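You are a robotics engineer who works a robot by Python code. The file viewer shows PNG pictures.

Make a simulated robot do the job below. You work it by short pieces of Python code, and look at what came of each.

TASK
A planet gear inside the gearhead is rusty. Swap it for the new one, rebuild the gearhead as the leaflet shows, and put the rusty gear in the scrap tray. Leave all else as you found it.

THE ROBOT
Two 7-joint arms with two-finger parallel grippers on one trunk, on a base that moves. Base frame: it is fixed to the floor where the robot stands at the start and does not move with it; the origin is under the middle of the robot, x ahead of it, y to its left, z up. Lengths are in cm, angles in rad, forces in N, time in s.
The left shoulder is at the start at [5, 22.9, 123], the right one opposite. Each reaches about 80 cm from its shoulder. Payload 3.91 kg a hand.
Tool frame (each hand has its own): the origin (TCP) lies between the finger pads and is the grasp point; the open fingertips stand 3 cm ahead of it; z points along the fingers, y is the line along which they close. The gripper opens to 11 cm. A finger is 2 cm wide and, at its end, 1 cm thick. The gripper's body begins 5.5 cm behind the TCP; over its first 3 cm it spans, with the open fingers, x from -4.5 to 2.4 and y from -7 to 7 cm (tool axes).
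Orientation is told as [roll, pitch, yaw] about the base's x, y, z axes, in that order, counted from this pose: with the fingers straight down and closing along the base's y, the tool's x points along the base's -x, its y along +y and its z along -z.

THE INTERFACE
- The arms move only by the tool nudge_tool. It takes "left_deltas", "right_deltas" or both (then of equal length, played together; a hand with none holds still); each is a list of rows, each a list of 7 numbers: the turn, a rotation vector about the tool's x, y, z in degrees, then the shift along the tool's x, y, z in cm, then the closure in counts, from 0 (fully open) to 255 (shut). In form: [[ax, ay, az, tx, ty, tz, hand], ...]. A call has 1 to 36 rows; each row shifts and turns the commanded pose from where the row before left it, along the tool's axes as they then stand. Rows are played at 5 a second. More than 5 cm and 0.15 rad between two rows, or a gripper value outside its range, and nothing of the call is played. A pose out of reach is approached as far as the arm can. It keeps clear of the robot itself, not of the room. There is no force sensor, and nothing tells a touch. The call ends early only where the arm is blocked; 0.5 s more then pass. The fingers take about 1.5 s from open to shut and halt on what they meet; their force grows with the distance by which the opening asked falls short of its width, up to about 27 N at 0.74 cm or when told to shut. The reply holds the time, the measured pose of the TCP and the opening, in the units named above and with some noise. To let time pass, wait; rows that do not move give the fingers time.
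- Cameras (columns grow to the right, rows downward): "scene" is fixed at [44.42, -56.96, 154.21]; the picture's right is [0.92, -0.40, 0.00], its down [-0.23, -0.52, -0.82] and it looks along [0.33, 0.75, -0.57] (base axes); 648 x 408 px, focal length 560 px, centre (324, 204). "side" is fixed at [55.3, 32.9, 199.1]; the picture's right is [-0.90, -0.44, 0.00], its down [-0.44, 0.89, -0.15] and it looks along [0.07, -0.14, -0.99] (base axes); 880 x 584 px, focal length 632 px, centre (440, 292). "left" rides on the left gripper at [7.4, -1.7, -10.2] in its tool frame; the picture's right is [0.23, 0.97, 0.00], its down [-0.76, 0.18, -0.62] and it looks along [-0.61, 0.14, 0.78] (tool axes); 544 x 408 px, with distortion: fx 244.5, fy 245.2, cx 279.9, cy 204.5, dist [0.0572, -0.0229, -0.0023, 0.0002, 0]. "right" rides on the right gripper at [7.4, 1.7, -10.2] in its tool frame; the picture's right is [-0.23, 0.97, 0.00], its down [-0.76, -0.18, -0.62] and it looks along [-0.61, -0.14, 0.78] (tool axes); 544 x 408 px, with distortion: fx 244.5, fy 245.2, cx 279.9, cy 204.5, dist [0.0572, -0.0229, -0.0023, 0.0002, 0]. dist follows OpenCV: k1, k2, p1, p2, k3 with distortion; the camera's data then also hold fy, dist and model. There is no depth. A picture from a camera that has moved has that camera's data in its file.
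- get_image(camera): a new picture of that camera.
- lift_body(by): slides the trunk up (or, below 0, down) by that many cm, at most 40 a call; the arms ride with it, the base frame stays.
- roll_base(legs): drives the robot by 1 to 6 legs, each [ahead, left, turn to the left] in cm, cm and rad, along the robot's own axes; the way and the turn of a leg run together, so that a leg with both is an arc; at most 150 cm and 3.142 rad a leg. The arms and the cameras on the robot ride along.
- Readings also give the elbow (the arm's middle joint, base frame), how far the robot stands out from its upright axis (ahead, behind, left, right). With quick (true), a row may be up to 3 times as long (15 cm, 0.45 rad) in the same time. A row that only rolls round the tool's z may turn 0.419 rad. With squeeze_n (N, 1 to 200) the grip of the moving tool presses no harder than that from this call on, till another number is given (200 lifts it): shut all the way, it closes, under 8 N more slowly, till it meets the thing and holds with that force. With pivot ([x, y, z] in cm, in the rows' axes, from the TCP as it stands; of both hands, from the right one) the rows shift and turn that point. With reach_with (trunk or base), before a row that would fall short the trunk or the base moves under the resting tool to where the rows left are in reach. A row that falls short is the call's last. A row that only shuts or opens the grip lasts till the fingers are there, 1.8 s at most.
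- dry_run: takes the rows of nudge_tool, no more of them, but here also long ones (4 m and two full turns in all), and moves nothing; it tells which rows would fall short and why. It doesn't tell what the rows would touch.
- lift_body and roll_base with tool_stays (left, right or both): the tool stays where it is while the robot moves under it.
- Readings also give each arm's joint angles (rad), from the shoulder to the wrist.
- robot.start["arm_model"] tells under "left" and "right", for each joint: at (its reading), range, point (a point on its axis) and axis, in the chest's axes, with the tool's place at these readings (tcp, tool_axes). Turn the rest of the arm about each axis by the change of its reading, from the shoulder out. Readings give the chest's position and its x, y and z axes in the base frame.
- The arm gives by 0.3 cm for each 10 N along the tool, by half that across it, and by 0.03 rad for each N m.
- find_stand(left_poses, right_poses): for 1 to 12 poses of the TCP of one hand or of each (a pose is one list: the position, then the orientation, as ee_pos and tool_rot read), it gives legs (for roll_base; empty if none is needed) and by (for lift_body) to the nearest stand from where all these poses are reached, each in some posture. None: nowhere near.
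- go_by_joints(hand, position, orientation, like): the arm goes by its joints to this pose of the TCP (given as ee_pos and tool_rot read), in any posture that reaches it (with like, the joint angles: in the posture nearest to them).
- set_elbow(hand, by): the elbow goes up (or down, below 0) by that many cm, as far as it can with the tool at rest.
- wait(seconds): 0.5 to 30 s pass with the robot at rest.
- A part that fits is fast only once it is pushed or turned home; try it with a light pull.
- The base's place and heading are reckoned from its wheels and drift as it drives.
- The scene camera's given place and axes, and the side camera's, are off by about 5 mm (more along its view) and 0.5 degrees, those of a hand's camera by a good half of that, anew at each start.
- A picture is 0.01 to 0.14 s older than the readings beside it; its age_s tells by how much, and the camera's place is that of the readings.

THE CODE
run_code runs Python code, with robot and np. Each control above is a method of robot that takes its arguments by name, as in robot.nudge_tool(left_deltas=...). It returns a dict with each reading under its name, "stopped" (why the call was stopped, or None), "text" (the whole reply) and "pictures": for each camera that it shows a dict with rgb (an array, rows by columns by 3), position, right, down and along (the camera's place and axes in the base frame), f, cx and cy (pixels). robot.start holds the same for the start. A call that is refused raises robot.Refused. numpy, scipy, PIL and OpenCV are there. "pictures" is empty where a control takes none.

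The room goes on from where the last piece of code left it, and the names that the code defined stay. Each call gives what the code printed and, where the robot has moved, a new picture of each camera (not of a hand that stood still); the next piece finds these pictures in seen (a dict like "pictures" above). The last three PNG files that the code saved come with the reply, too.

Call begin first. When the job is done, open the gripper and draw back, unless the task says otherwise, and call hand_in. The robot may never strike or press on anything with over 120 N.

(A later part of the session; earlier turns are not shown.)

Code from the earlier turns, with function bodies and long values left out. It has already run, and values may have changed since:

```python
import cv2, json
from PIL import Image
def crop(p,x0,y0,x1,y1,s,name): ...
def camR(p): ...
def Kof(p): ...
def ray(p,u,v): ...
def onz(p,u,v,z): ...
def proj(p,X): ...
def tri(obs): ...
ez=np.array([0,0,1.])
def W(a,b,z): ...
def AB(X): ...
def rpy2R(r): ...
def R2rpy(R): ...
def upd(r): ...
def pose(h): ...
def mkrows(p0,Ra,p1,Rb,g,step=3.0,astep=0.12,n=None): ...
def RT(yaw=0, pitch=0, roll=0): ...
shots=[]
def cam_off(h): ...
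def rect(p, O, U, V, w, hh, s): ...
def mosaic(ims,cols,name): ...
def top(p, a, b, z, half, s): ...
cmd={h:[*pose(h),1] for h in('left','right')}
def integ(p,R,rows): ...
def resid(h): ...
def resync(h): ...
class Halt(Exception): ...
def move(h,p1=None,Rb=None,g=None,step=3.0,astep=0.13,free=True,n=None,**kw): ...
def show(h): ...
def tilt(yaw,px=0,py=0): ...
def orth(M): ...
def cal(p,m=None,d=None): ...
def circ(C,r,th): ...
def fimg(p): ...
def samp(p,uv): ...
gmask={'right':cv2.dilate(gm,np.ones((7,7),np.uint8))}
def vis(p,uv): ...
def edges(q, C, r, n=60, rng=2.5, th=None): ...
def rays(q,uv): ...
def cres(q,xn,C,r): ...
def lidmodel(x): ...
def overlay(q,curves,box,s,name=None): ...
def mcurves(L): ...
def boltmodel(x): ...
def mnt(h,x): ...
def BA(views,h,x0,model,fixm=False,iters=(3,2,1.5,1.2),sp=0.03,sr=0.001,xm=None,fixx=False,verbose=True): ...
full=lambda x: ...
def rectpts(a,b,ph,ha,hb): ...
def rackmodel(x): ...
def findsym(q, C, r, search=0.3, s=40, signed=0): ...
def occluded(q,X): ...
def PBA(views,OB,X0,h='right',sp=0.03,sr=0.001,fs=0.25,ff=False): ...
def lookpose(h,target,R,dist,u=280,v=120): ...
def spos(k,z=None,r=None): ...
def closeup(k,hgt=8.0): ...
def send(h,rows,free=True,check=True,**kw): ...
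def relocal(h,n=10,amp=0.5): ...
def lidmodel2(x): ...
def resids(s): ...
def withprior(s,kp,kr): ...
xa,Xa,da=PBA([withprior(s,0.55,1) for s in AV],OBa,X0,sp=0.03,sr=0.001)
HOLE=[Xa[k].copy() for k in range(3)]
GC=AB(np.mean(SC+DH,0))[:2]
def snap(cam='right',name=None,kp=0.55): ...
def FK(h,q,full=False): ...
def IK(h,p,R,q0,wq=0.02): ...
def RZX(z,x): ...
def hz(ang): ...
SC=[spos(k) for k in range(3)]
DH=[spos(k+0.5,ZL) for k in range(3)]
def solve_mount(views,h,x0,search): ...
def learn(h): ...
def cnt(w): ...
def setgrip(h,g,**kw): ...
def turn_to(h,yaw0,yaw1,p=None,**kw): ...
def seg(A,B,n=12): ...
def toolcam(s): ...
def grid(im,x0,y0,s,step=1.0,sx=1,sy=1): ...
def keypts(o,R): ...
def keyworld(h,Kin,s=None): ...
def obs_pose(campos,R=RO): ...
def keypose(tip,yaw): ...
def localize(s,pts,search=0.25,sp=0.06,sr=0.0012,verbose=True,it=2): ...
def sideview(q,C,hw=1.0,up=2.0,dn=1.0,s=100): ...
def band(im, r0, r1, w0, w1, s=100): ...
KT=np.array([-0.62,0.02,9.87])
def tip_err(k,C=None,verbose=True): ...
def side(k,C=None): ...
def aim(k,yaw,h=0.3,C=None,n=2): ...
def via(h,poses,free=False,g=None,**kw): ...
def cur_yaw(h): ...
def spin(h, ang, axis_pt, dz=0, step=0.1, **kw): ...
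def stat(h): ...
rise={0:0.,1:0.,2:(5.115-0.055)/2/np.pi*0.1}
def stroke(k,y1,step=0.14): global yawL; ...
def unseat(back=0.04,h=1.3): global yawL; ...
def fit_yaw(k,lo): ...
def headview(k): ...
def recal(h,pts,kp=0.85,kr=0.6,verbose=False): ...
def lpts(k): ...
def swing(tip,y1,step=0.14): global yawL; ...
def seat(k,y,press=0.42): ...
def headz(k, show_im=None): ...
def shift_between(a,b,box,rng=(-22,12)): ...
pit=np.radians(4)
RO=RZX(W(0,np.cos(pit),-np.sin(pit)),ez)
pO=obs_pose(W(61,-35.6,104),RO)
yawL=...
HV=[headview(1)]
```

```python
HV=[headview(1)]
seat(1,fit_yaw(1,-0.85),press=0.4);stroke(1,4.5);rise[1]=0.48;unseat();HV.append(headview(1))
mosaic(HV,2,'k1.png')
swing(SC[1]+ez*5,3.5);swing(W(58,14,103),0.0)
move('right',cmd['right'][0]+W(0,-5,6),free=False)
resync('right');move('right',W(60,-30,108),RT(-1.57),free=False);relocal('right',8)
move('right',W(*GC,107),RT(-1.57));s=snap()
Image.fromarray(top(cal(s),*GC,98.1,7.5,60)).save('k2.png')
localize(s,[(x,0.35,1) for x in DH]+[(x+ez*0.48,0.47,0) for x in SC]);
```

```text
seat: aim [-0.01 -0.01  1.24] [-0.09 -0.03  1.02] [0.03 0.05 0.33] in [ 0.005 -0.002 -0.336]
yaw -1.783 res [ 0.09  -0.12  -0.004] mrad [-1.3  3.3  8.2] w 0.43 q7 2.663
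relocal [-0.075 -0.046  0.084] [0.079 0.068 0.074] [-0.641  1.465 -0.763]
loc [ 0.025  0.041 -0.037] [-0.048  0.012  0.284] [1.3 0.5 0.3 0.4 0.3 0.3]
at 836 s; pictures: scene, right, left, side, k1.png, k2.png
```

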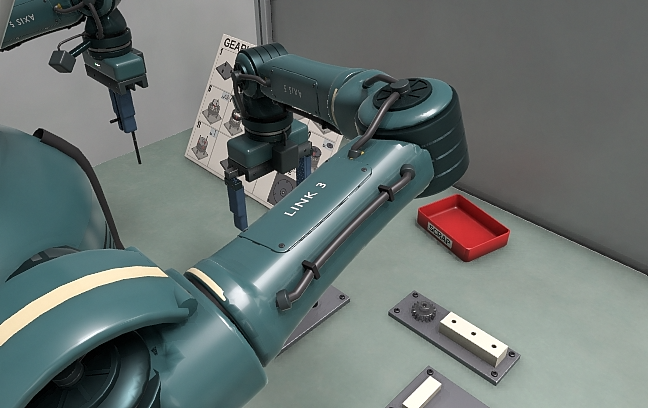

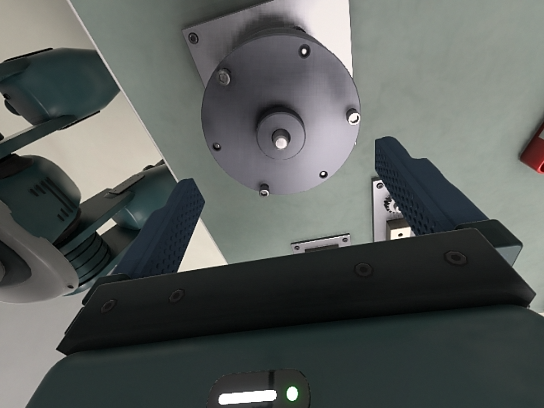

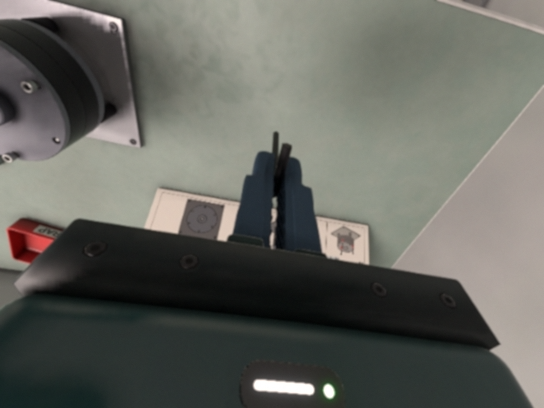

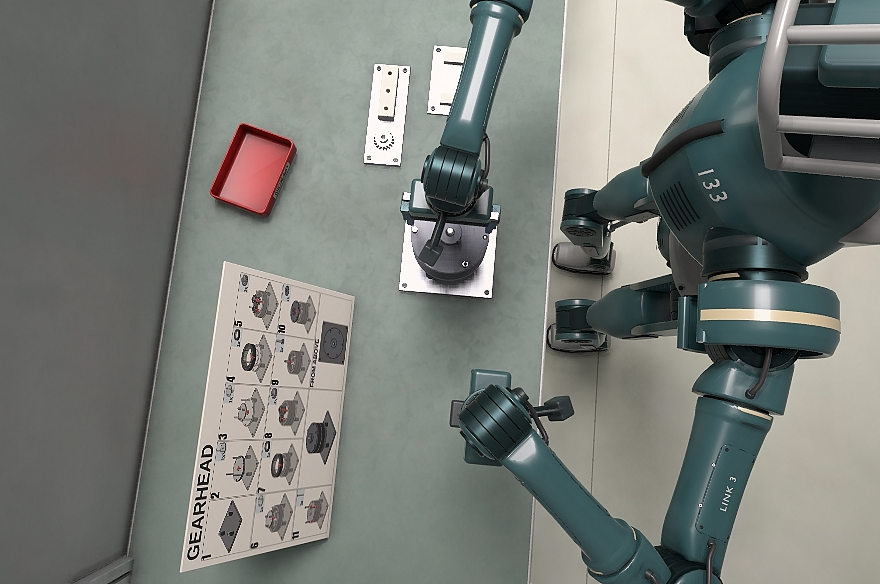

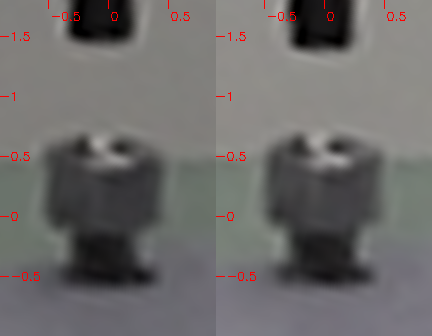

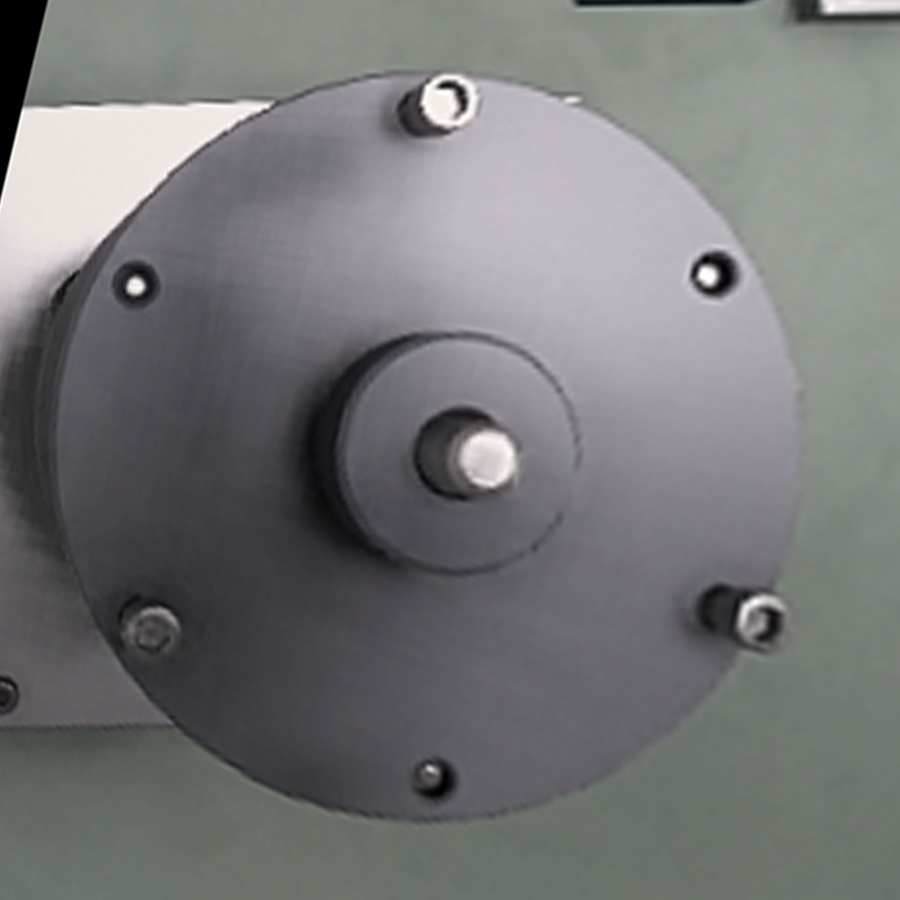

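```python
gmask_open=gmask['right'].copy()
def setmask(w):
    # rough outline of the right gripper at opening w
    m=np.zeros((408,544),np.uint8);q=toolcam(dict(shots[-1],cam='right',f=244.5,fy=245.2,cx=279.9,cy=204.5,dist=np.array([0.0572,-0.0229,-0.0023,0.0002,0])))
    for sg in(-1,1):
        pts=np.array([[x,sg*(w/2+y),z] for x in(-1.15,1.15) for y,z in[(-0.05,3.1),(1.1,3.1),(1.7,0.3),(2.0,-5.5),(-0.05,-5.5)]]);cv2.fillConvexPoly(m,cv2.convexHull(proj(q,pts).astype(np.int32)),1)
    cv2.fillPoly(m,[np.array([(0,408),(55,345),(95,282),(475,226),(544,300),(544,408)])],1);gmask['right']=cv2.dilate(m,np.ones((5,5),np.uint8))
def rgrip(w=None,**kw):
    o=setgrip('right',255 if w is None else cnt(w),**kw);setmask(o);return o
YS=-np.pi/2;instand={0:True,1:True,2:True}
def gpts(excl=None): return [(x,0.35,1) for x in DH]+[(SC[j]+ez*0.48,0.47,0) if instand[j] else (SC[j]-ez*0.62,0.42,1) for j in range(3) if j!=excl]
def grab_screw(k):
    C=SC[k].copy();C[2]=100.2
    rgrip(2.6);move('right',C+ez*4,RT(YS));
    recal('right',gpts()[:3]+gpts()[3:],kp=0.7,verbose=True);move('right',C+ez*1.5,RT(YS),free=False);recal('right',gpts(k),kp=0.5,verbose=True)
    move('right',C,RT(YS),free=False,n=2);s0=snap();print(rgrip());stat('right');s1=snap()
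    move('right',C+ez*0.5,free=False,n=2);stat('right');return [s0,s1,snap()]
ss=grab_screw(2)
mosaic([np.array(crop(s,200,90,360,250,3,'t.png')) for s in ss],3,'k1.png')
```

```text
loc [ 0.008 -0.01   0.044] [ 0.082 -0.001 -0.007] [1.8 1.  0.1 0.2]
loc [ 0.036 -0.091 -0.051] [-0.504 -0.073  0.824] [0.8 0.2 0.7]
0.89
yaw -1.571 res [-0.022 -0.091 -0.09 ] mrad [ 2.   1.  -7.2] w 0.89 q7 -0.056
yaw -1.571 res [ 0.043 -0.116 -0.02 ] mrad [ 2.   1.  -7.2] w 0.88 q7 -0.059
at 841 s; pictures: scene, right, side, t.png, k1.png
```

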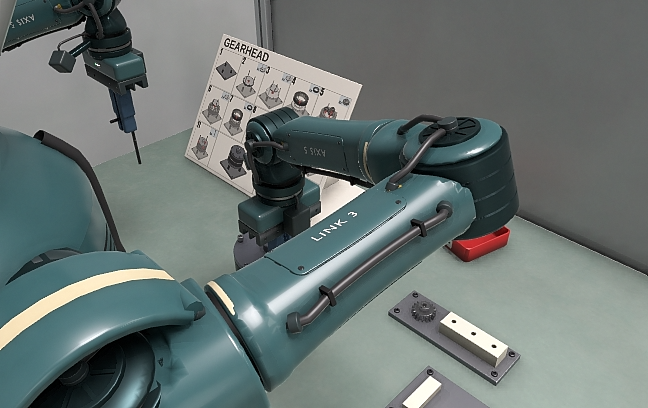

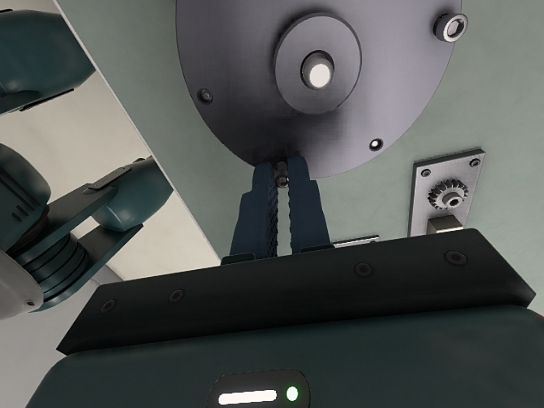

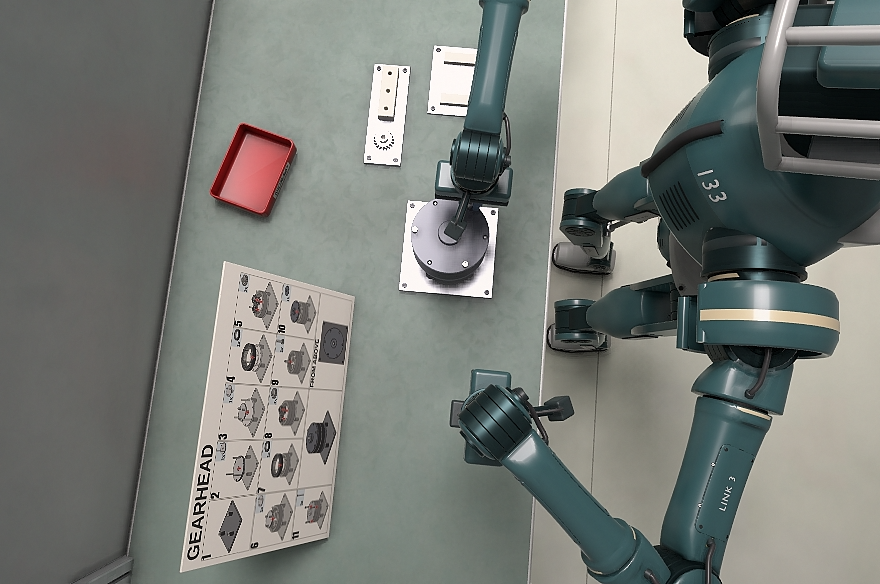

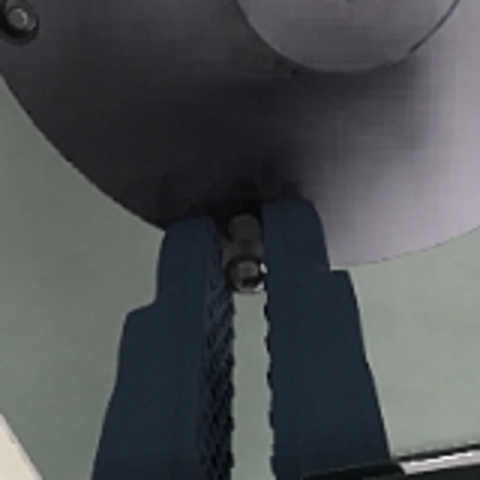

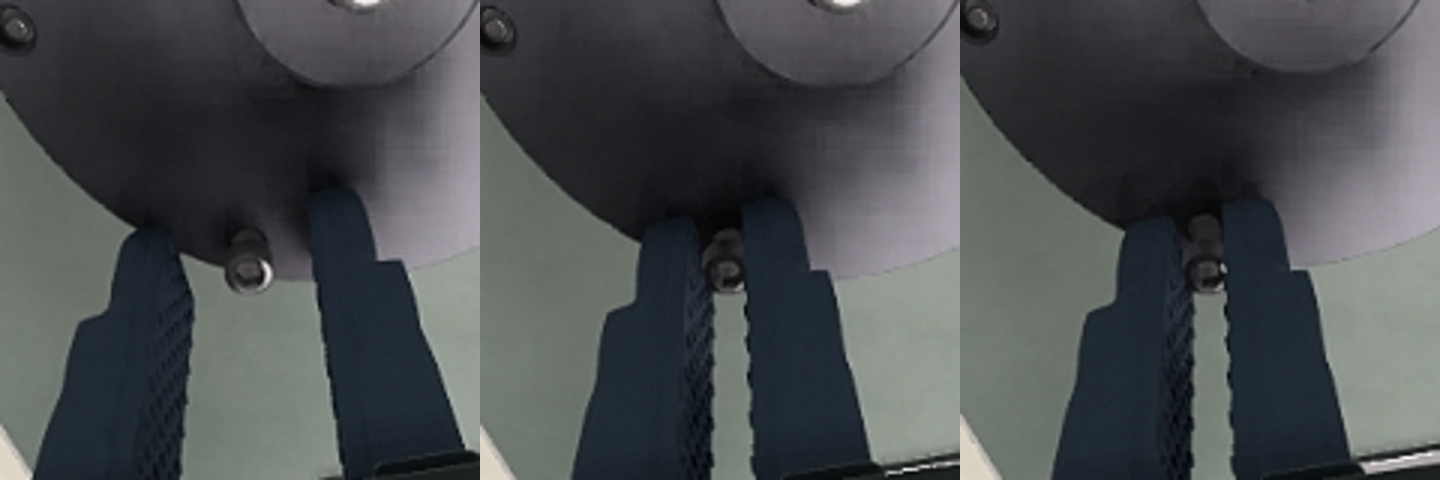

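```python
C=cmd['right'][0].copy()
move('right',C+ez*4,free=False,step=1.0);stat('right');s0=snap();move('right',C+ez*8.5,free=False,step=1.2);stat('right');instand[2]=False
s1=snap();sl=snap('left')
overlay(toolcam(s1),[seg([0,0,2.1],[0,0,10.1],9)],(230,90,330,210),8,'k1.png')
p,R=s1['tp'],s1['tR']
Image.fromarray(grid(sideview(cal(sl),SC[2],2,10,1,60)[0],-2,10,60,1,1,-1)).save('k2.png')
```

```text
yaw -1.571 res [ 0.063 -0.092  0.06 ] mrad [ 2.   1.  -7.2] w 0.88 q7 -0.073
yaw -1.571 res [-0.134 -0.047 -0.06 ] mrad [ 0.   1.  -7.2] w 0.88 q7 -0.093
at 843 s; pictures: scene, right, side, k1.png, k2.png
```

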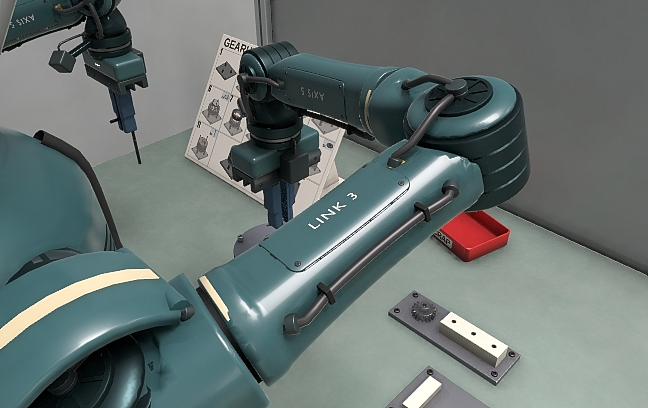

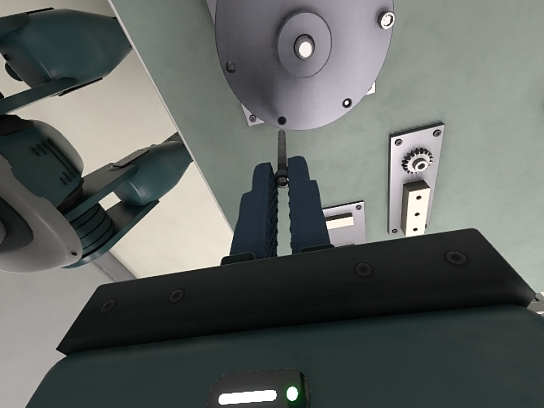

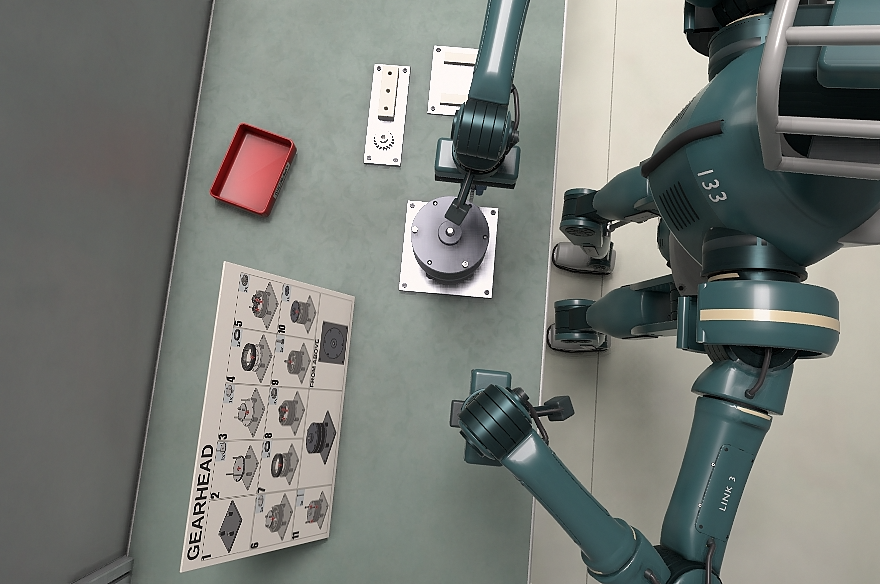

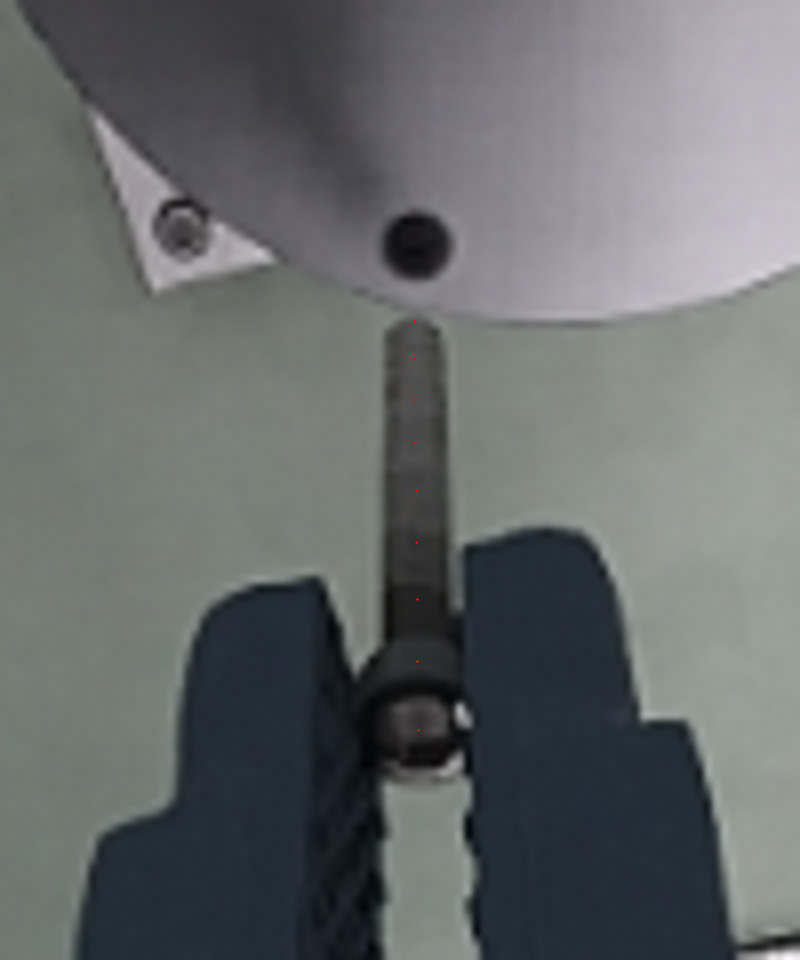

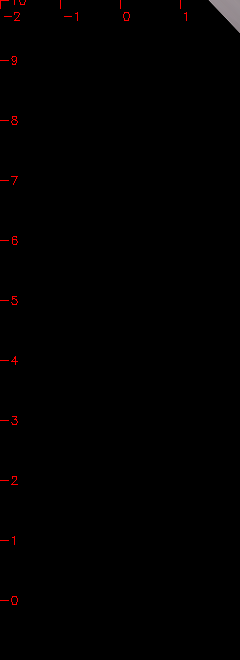

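```python
qt=toolcam(s1)
for z in(9.2,9.4,9.6,9.8): print(z,proj(qt,[[0.25,0,z]])[0],proj(qt,[[0.3,0,z-0.05]])[0])
RB=[Xa[j].copy() for j in range(3,7)]
hole_full={0:False,1:False,2:False}
def rpts(): return [(HOLE[j],0.36,1) for j in range(3) if not hole_full[j]]+[(x,0.47,0) for x in RB]
ST=np.array([0,0,9.45])
def over_hole(j):
    R=RT(YS);move('right',W(72,-32,110),R);move('right',HOLE[j]+ez*2.5-R@ST,R)
    for h in(1.5,1.2):
        p,Rm,s=recal('right',rpts(),kp=0.7,verbose=True);print(AB(p+Rm@ST-HOLE[j]));move('right',HOLE[j]+ez*h-R@ST,R,free=False)
    return s
s=over_hole(0);s=snap();localize(s,rpts())
overlay(cal(s),[circ(HOLE[0],0.35,np.linspace(0,6.28,12)),seg(HOLE[0],HOLE[0]+ez*8,9)],(230,70,330,190),8,'k1.png');
```

```text
9.2 [280.657 130.941] [280.521 130.589]
9.4 [280.652 129.997] [280.517 129.645]
9.6 [280.647 129.068] [280.513 128.715]
9.8 [280.642 128.152] [280.509 127.799]
loc [ 0.004 -0.018 -0.002] [-0.051 -0.006 -0.187] [0.  0.2 1.2 0.1 0.1]
[-0.094 -0.131  2.399]
loc [0.034 0.026 0.017] [ 0.177 -0.14  -0.173] [0.4 0.7 1.4 0.2 0.1]
[-0.014  0.045  1.566]
loc [0.024 0.004 0.015] [-0.019 -0.038 -0.427] [0.8 0.5 1.  0.  0.3]
at 848 s; pictures: scene, right, side, k1.png
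```

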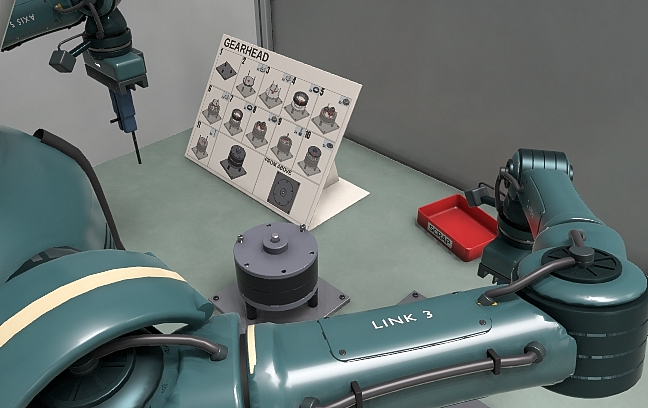

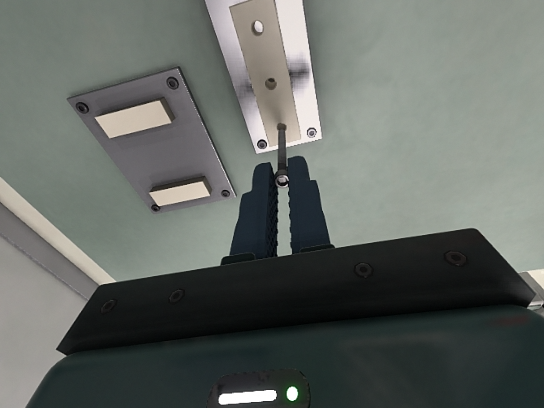

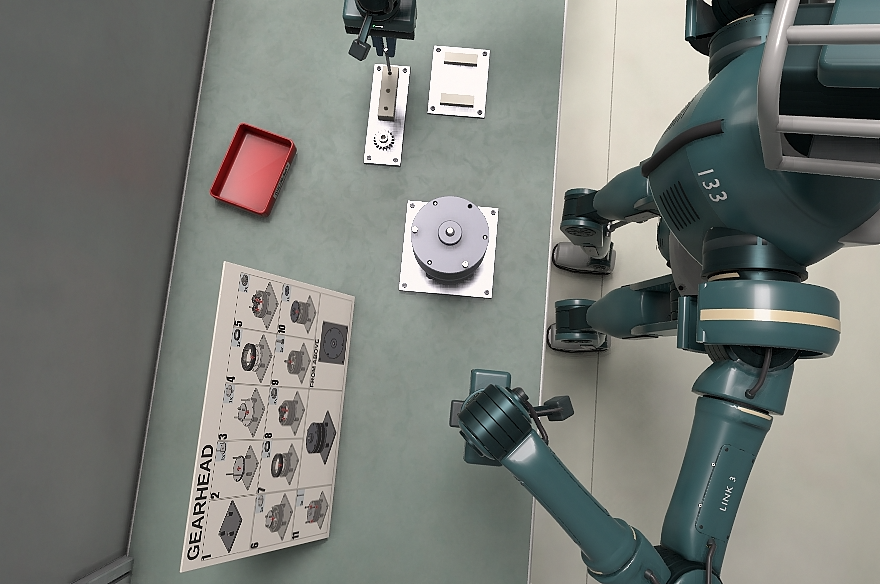

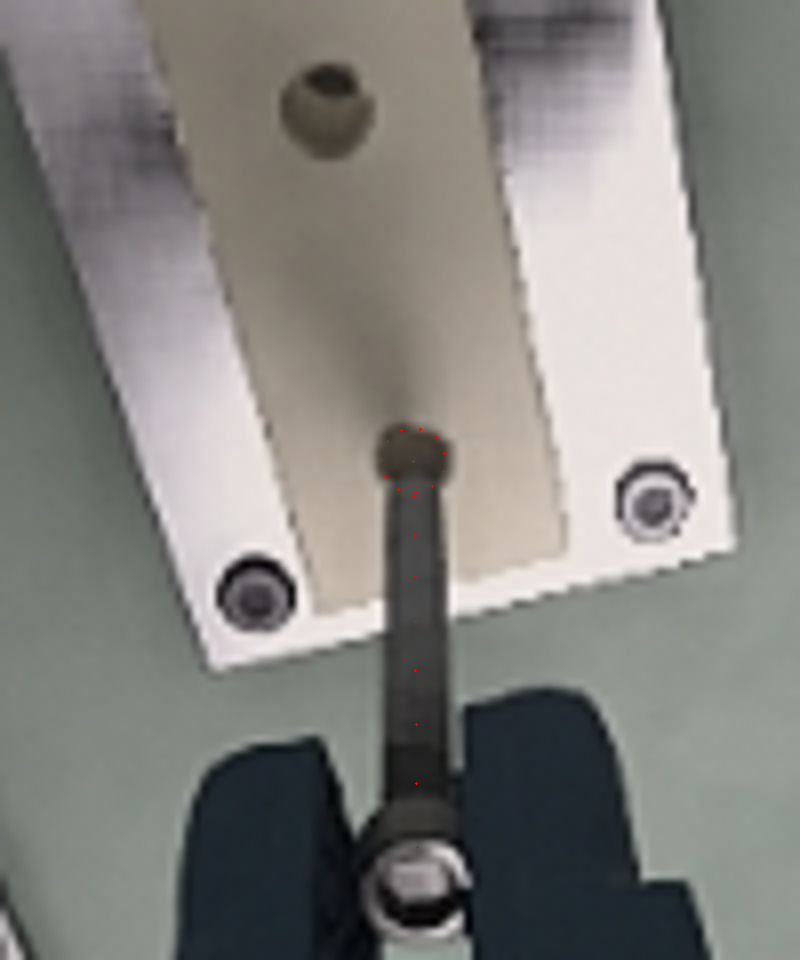

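```python
def lower_in(top_pt,tipv,R,depths,lim=0.28):
    for d in depths:
        move('right',top_pt-ez*d-R@tipv,R,free=False,step=0.5);dp,dr=resid('right');print('depth',d,AB(dp),np.round(AB(dr)*1000,1))
        if dp[2]>lim: return d
    return None
print(lower_in(HOLE[0],ST,RT(YS),[0.1,0.6,1.2,1.8,2.2,2.5]))
s=snap();crop(s,230,70,330,190,8,'k1.png');
```

```text
depth 0.1 [ 0.015 -0.034 -0.008] [3.  0.  1.8]
depth 0.6 [-0.063 -0.014  0.092] [1.  0.  1.8]
depth 1.2 [ 0.059 -0.03   0.022] [3.  0.  1.8]
depth 1.8 [0.023 0.07  0.172] [1.  0.  1.8]
depth 2.2 [-0.006  0.049  0.062] [3.  0.  1.8]
depth 2.5 [-0.006  0.049  0.362] [1.  0.  1.8]
2.5
at 852 s; pictures: scene, right, side, k1.png
```

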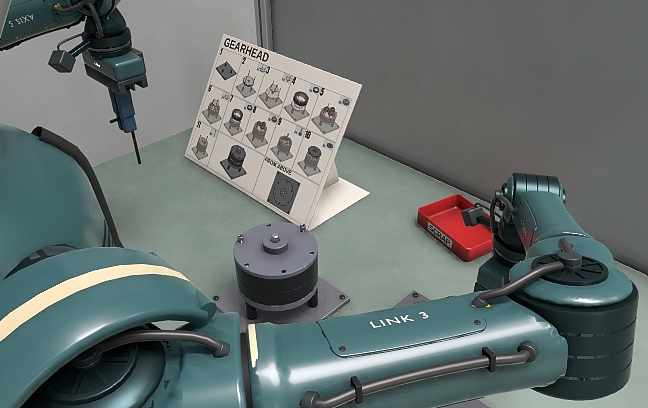

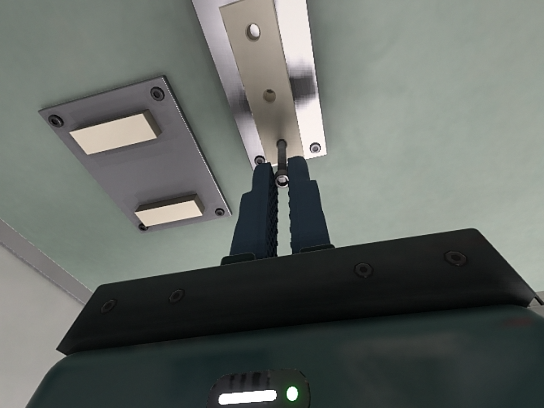

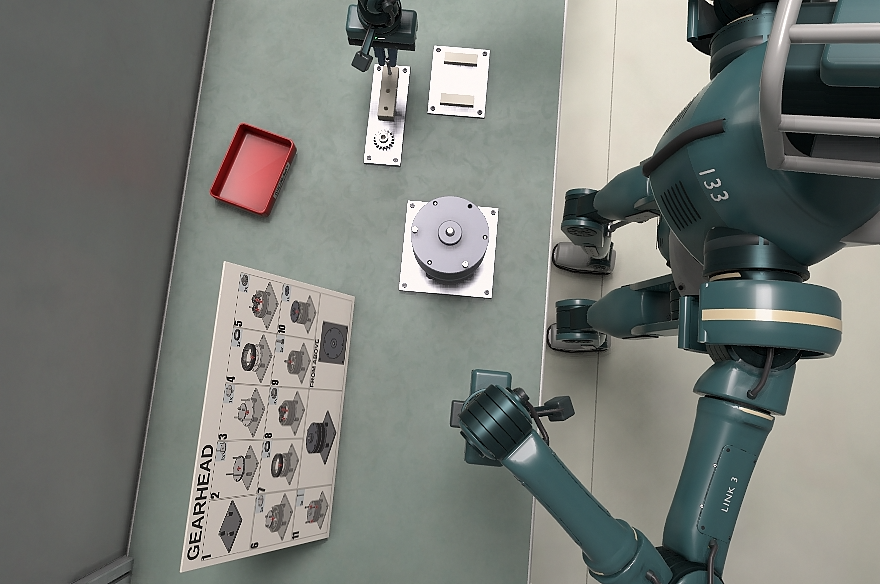

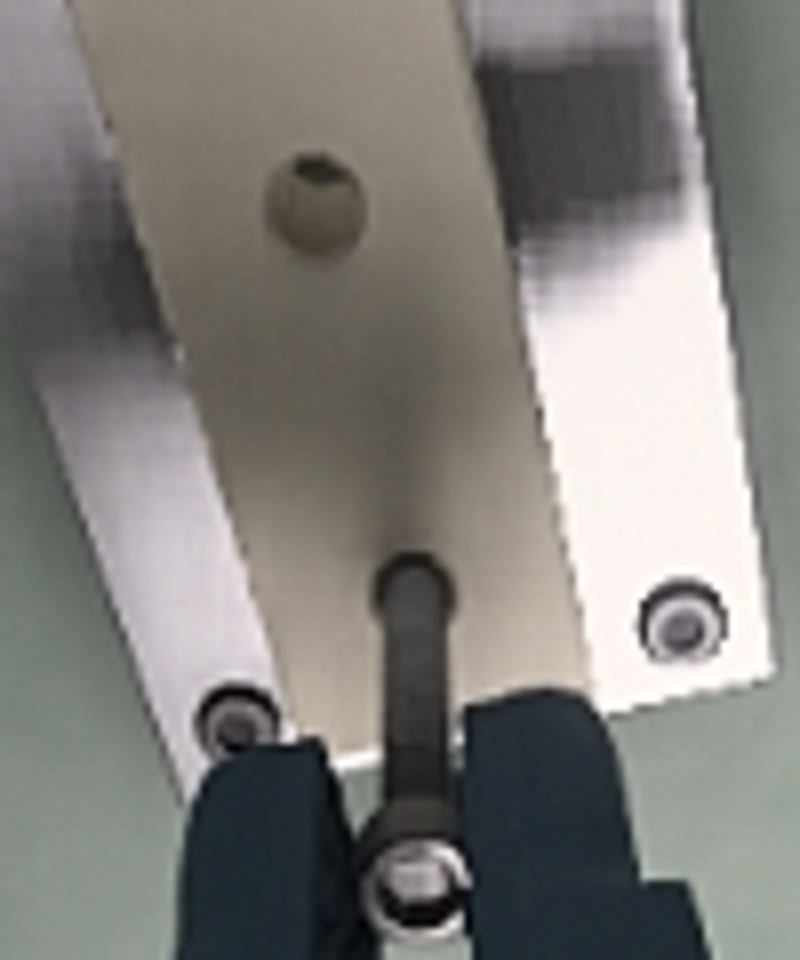

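```python
def release_screw(j):
    move('right',HOLE[j]-ez*2.15-RT(YS)@ST,free=False);rgrip(2.6);s=snap();move('right',cmd['right'][0]+ez*3,free=False);hole_full[j]=True
    move('right',W(74,-34,106),free=False);return s
def crp(s,box=(200,90,360,250),k=3): 
    x0,y0,x1,y1=box;return np.array(Image.fromarray(s['rgb'][y0:y1,x0:x1]).resize(((x1-x0)*k,(y1-y0)*k),Image.BICUBIC))
r0=release_screw(0)
def pull_screw(k):
    ss=grab_screw(k);dp,_=resid('right')
    if dp[2]<-0.25: raise Halt('screw holds')
    C=cmd['right'][0].copy();move('right',C+ez*1,free=False,step=0.5);stat('right')
    if resid('right')[0][2]<-0.3: raise Halt('screw holds')
    move('right',C+ez*8.5,free=False,step=1.2);stat('right');instand[k]=False;return ss+[snap()]
ss=pull_screw(0)
s=over_hole(1)
mosaic([crp(x) for x in [r0]+ss+[snap()]],3,'k1.png')
```

```text
loc [-0.036 -0.068  0.01 ] [-0.133  0.163  1.005] [0.3 0.2 0.9 1.7]
loc [-0.049 -0.009 -0.02 ] [-0.084 -0.044  0.178] [0.2 0.  1.8]
0.87
yaw -1.571 res [-0.047  0.044  0.   ] mrad [-2.  -2.  -7.2] w 0.87 q7 -0.351
yaw -1.571 res [ 0.016  0.148 -0.12 ] mrad [-2.  -2.  -7.2] w 0.87 q7 -0.351
yaw -1.571 res [ 0.05  -0.037 -0.01 ] mrad [-0.  -2.  -7.2] w 0.87 q7 -0.354
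yaw -1.571 res [-0.052  0.057 -0.03 ] mrad [-0.  -2.  -8.2] w 0.87 q7 -0.37
loc [ 0.009 -0.053  0.005] [-0.208 -0.127 -0.069] [0.1 0.1]
[-0.132 -0.03   2.559]
loc [-0.06  -0.01  -0.001] [-0.106  0.24   0.199] [0.2 0.3]
[0.022 0.034 1.543]
at 868 s; pictures: scene, right, side, k1.png
```

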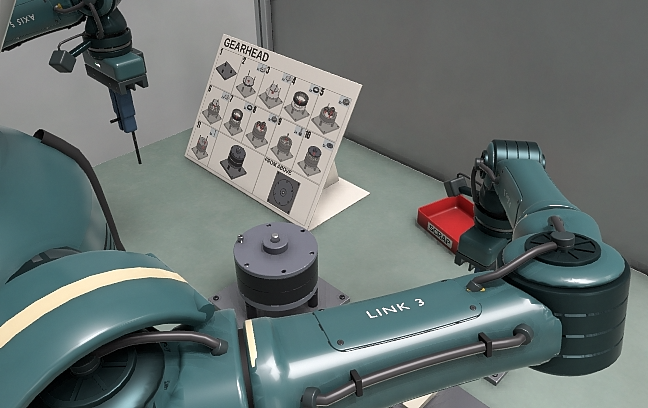

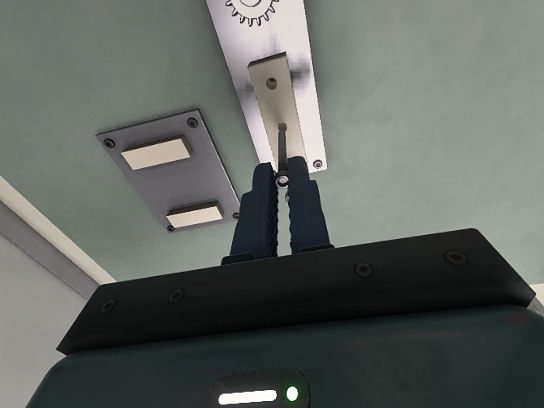

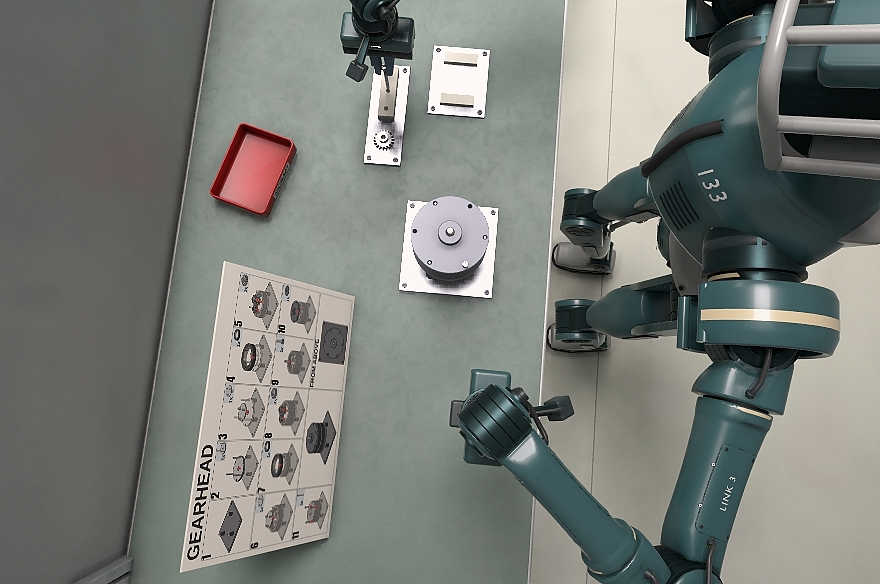

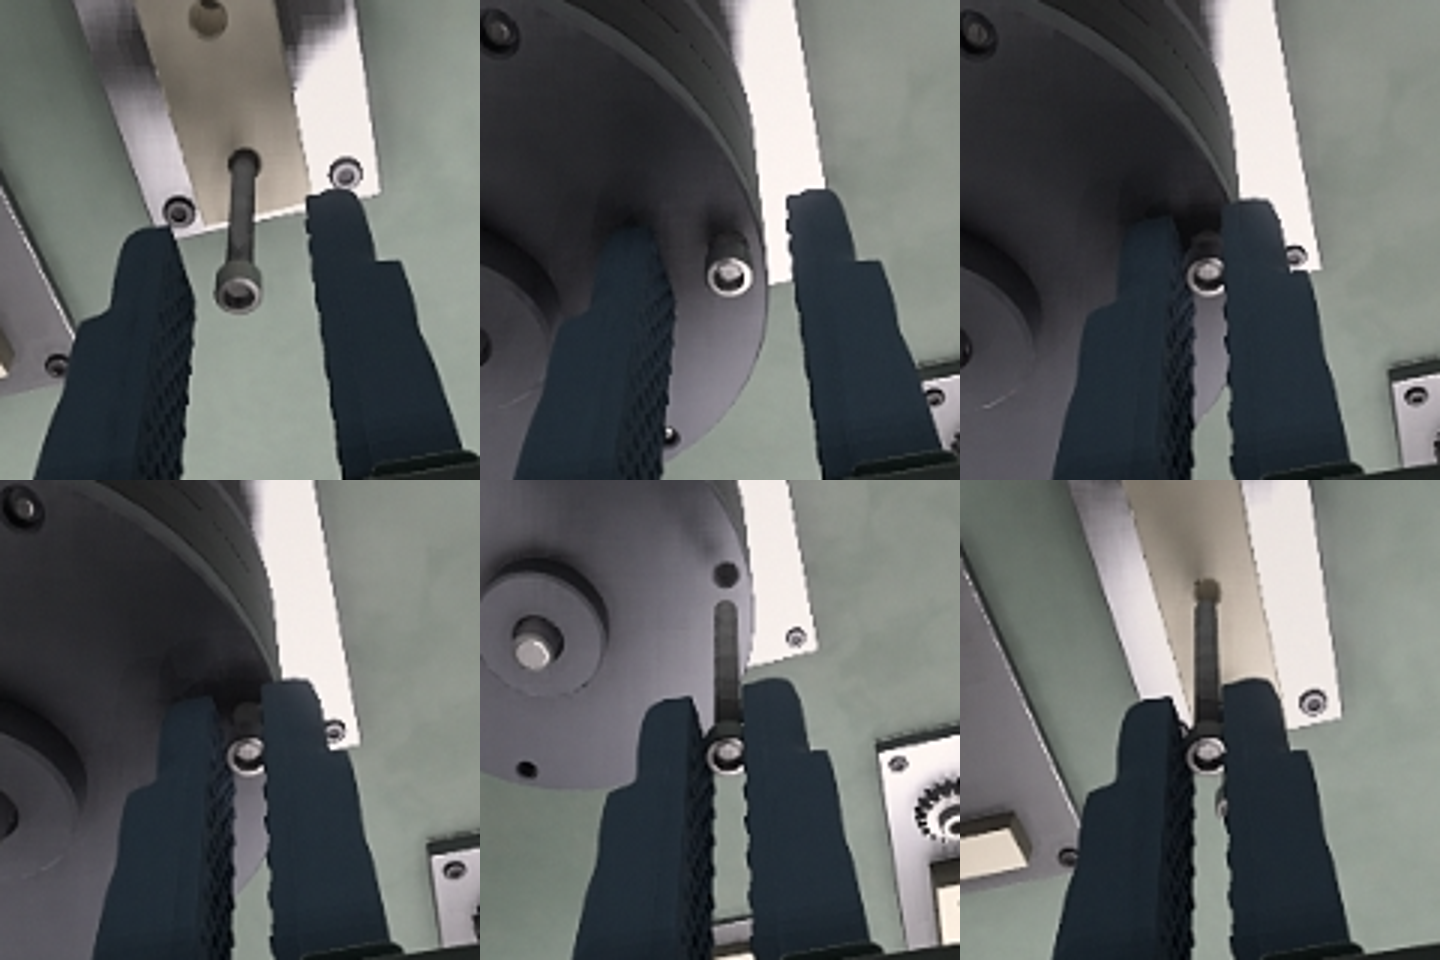

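```python
d=lower_in(HOLE[1],ST,RT(YS),[0.1,0.6,1.2,1.8,2.1])
if d is not None and d<2: raise Halt('blocked')
r1=release_screw(1)
ss=pull_screw(1)
s=over_hole(2);s2=snap()
d=lower_in(HOLE[2],ST,RT(YS),[0.1,0.6,1.2,1.8,2.1])
if d is not None and d<2: raise Halt('blocked')
r2=release_screw(2)
mosaic([crp(x) for x in [r1,ss[1],ss[3],s2,r2]],3,'k1.png')
```

```text
depth 0.1 [-0.074  0.03  -0.053] [4.  6.  0.8]
depth 0.6 [-0.026  0.043 -0.053] [6.  4.  0.8]
depth 1.2 [ 0.026 -0.042  0.027] [6.  4.  0.8]
depth 1.8 [-0.044 -0.057 -0.193] [4.  4.  0.8]
depth 2.1 [-0.117 -0.05  -0.063] [4.  4.  0.8]
loc [-0.019 -0.035 -0.062] [-0.065  0.319 -0.134] [0.9 0.9 0.2]
loc [ 0.018  0.003 -0.05 ] [ 0.157  0.321 -0.101] [0.3 0.7]
0.87
yaw -1.571 res [ 0.065 -0.048  0.1  ] mrad [-3.  -4.  -4.2] w 0.87 q7 -0.059
yaw -1.571 res [-0.084 -0.097  0.27 ] mrad [-3.  -4.  -2.2] w 0.88 q7 -0.058
yaw -1.571 res [-0.036  0.024  0.13 ] mrad [-4.  -4.  -2.2] w 0.88 q7 -0.061
yaw -1.571 res [-0.095 -0.017  0.09 ] mrad [-4.  -4.  -4.2] w 0.88 q7 -0.08
loc [ 0.001 -0.042  0.014] [-0.189 -0.079 -0.002] [0.1]
[-0.09  -0.053  2.758]
loc [-0.042 -0.016  0.009] [-0.133  0.146  0.   ] [0.1]
[ 0.067 -0.034  1.553]
depth 0.1 [ 0.009 -0.107  0.166] [-1.   1.   1.8]
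depth 0.6 [ 0.017 -0.088  0.136] [-1.   1.   1.8]
depth 1.2 [ 0.068 -0.012  0.086] [-1.   1.  -0.2]
depth 1.8 [-0.106 -0.126  0.096] [ 1.  -1.   1.8]
depth 2.1 [-0.016 -0.172  0.116] [ 1.   1.  -0.2]
at 896 s; pictures: scene, right, side, k1.png
```

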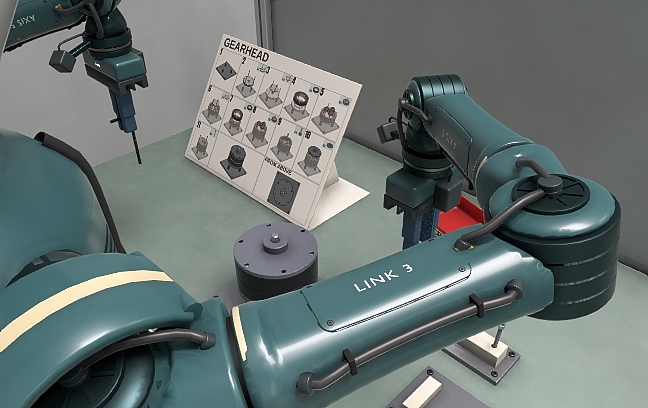

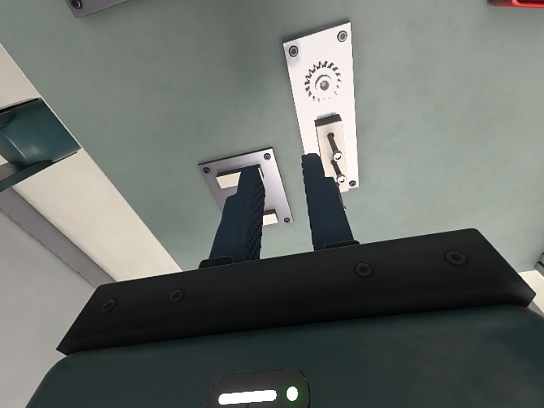

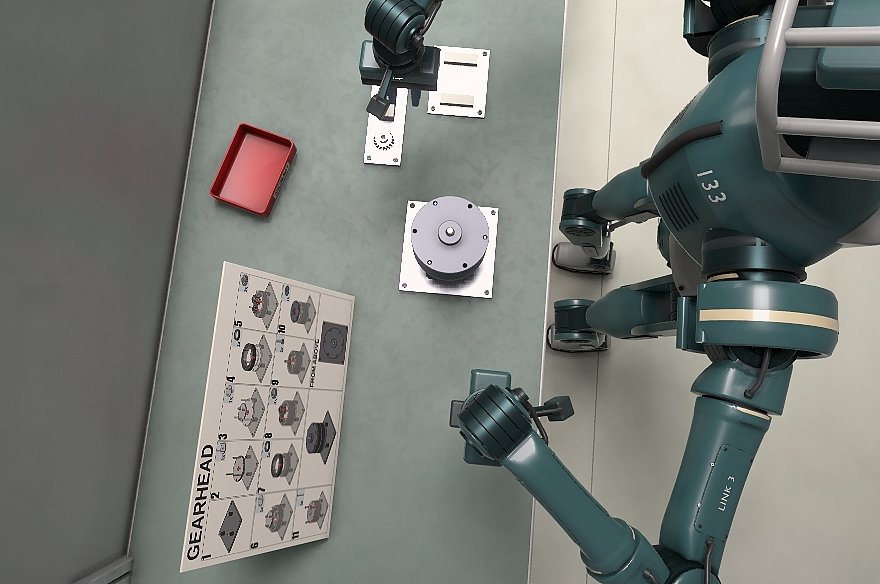

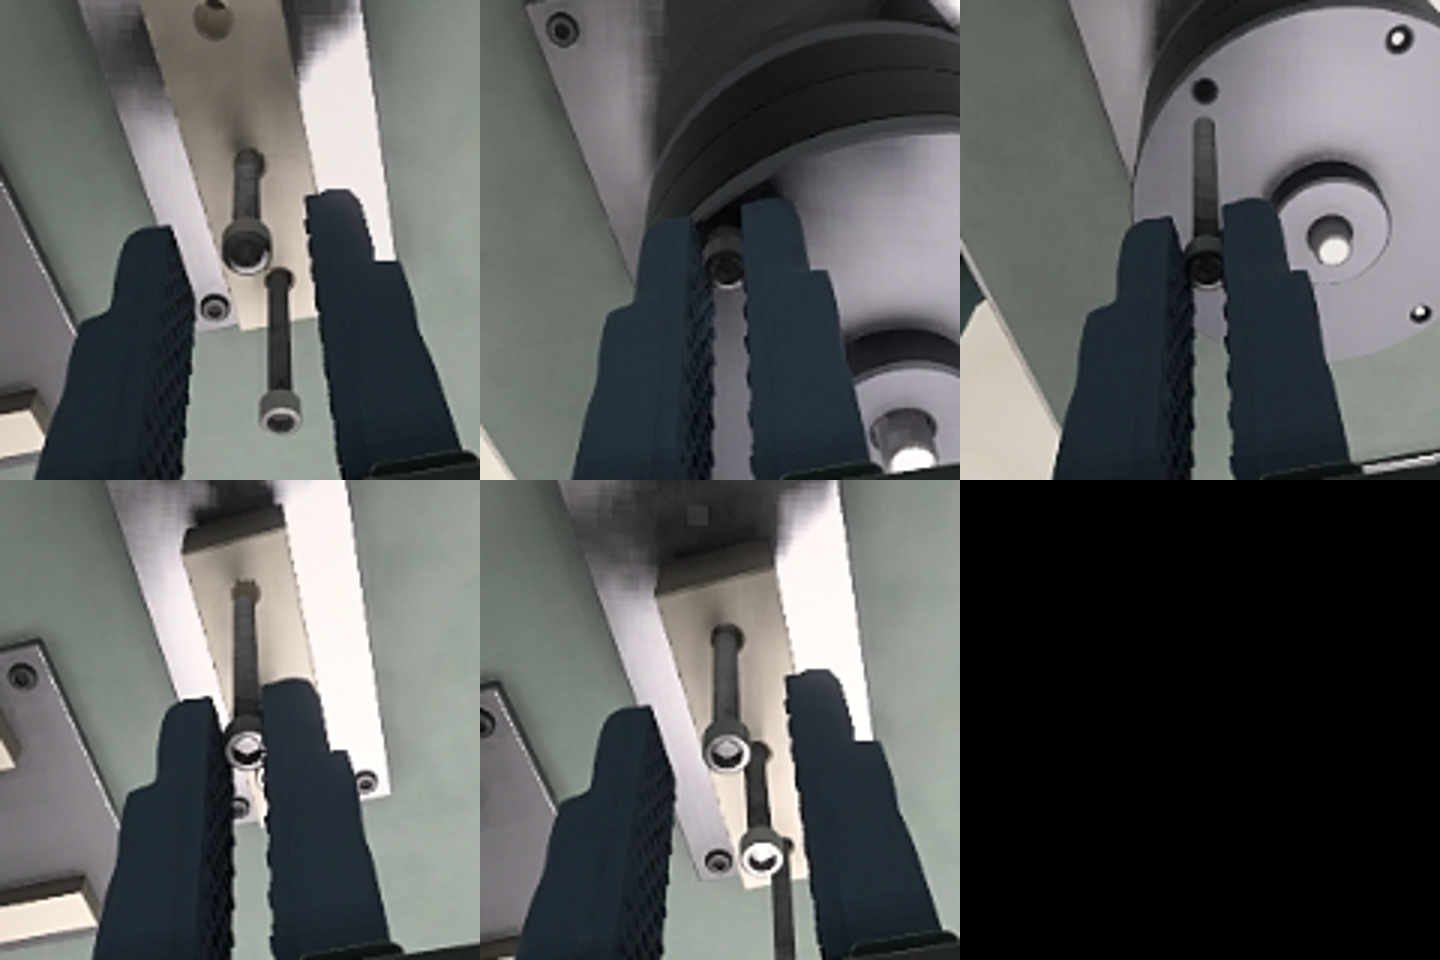

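```python
def lidpts(): return [(x,0.35,1) for x in DH]+[(x-ez*0.62,0.42,1) for x in SC]
rgrip(5.6);R=RT(YS);move('right',W(*GC,106),R,free=False)
recal('right',lidpts(),verbose=True);move('right',W(*GC,103.5),R,free=False);recal('right',lidpts(),kp=0.5,verbose=True)
move('right',W(*GC,100.17),R,free=False,step=1.2);s0=snap();print(rgrip());stat('right');s1=snap();lid_grab=localize(s1,lidpts())
print(AB(lid_grab[0]))
move('right',cmd['right'][0]+ez*0.6,free=False,n=3);stat('right');move('right',cmd['right'][0]+ez*1.0,free=False,n=3);stat('right');s2=snap()
mosaic([s['rgb'][:270] for s in(s0,s1,s2)],2,'k1.png')
```

```text
loc [-0.042 -0.016 -0.088] [-0.071  0.112 -0.012] [0.9 0.8 0.1 0.3 0.4]
loc [ 0.048 -0.015 -0.138] [ 0.108 -0.143  0.18 ] [1.3 0.1 0.3 0.4]
3.97
yaw -1.571 res [ 0.043 -0.01   0.07 ] mrad [ 2.  -1.   2.8] w 3.97 q7 -0.15
loc [-0.016 -0.053  0.053] [-0.185  0.428 -0.111] [1.3 0.6 1.4 0. ]
[ 64.491 -14.228 100.229]
yaw -1.571 res [ 0.099 -0.085  0.08 ] mrad [ 2.  -1.   0.8] w 3.97 q7 -0.15
yaw -1.571 res [ 0.001 -0.143  0.04 ] mrad [2.  1.  0.8] w 3.97 q7 -0.152
at 903 s; pictures: scene, right, side, k1.png
```

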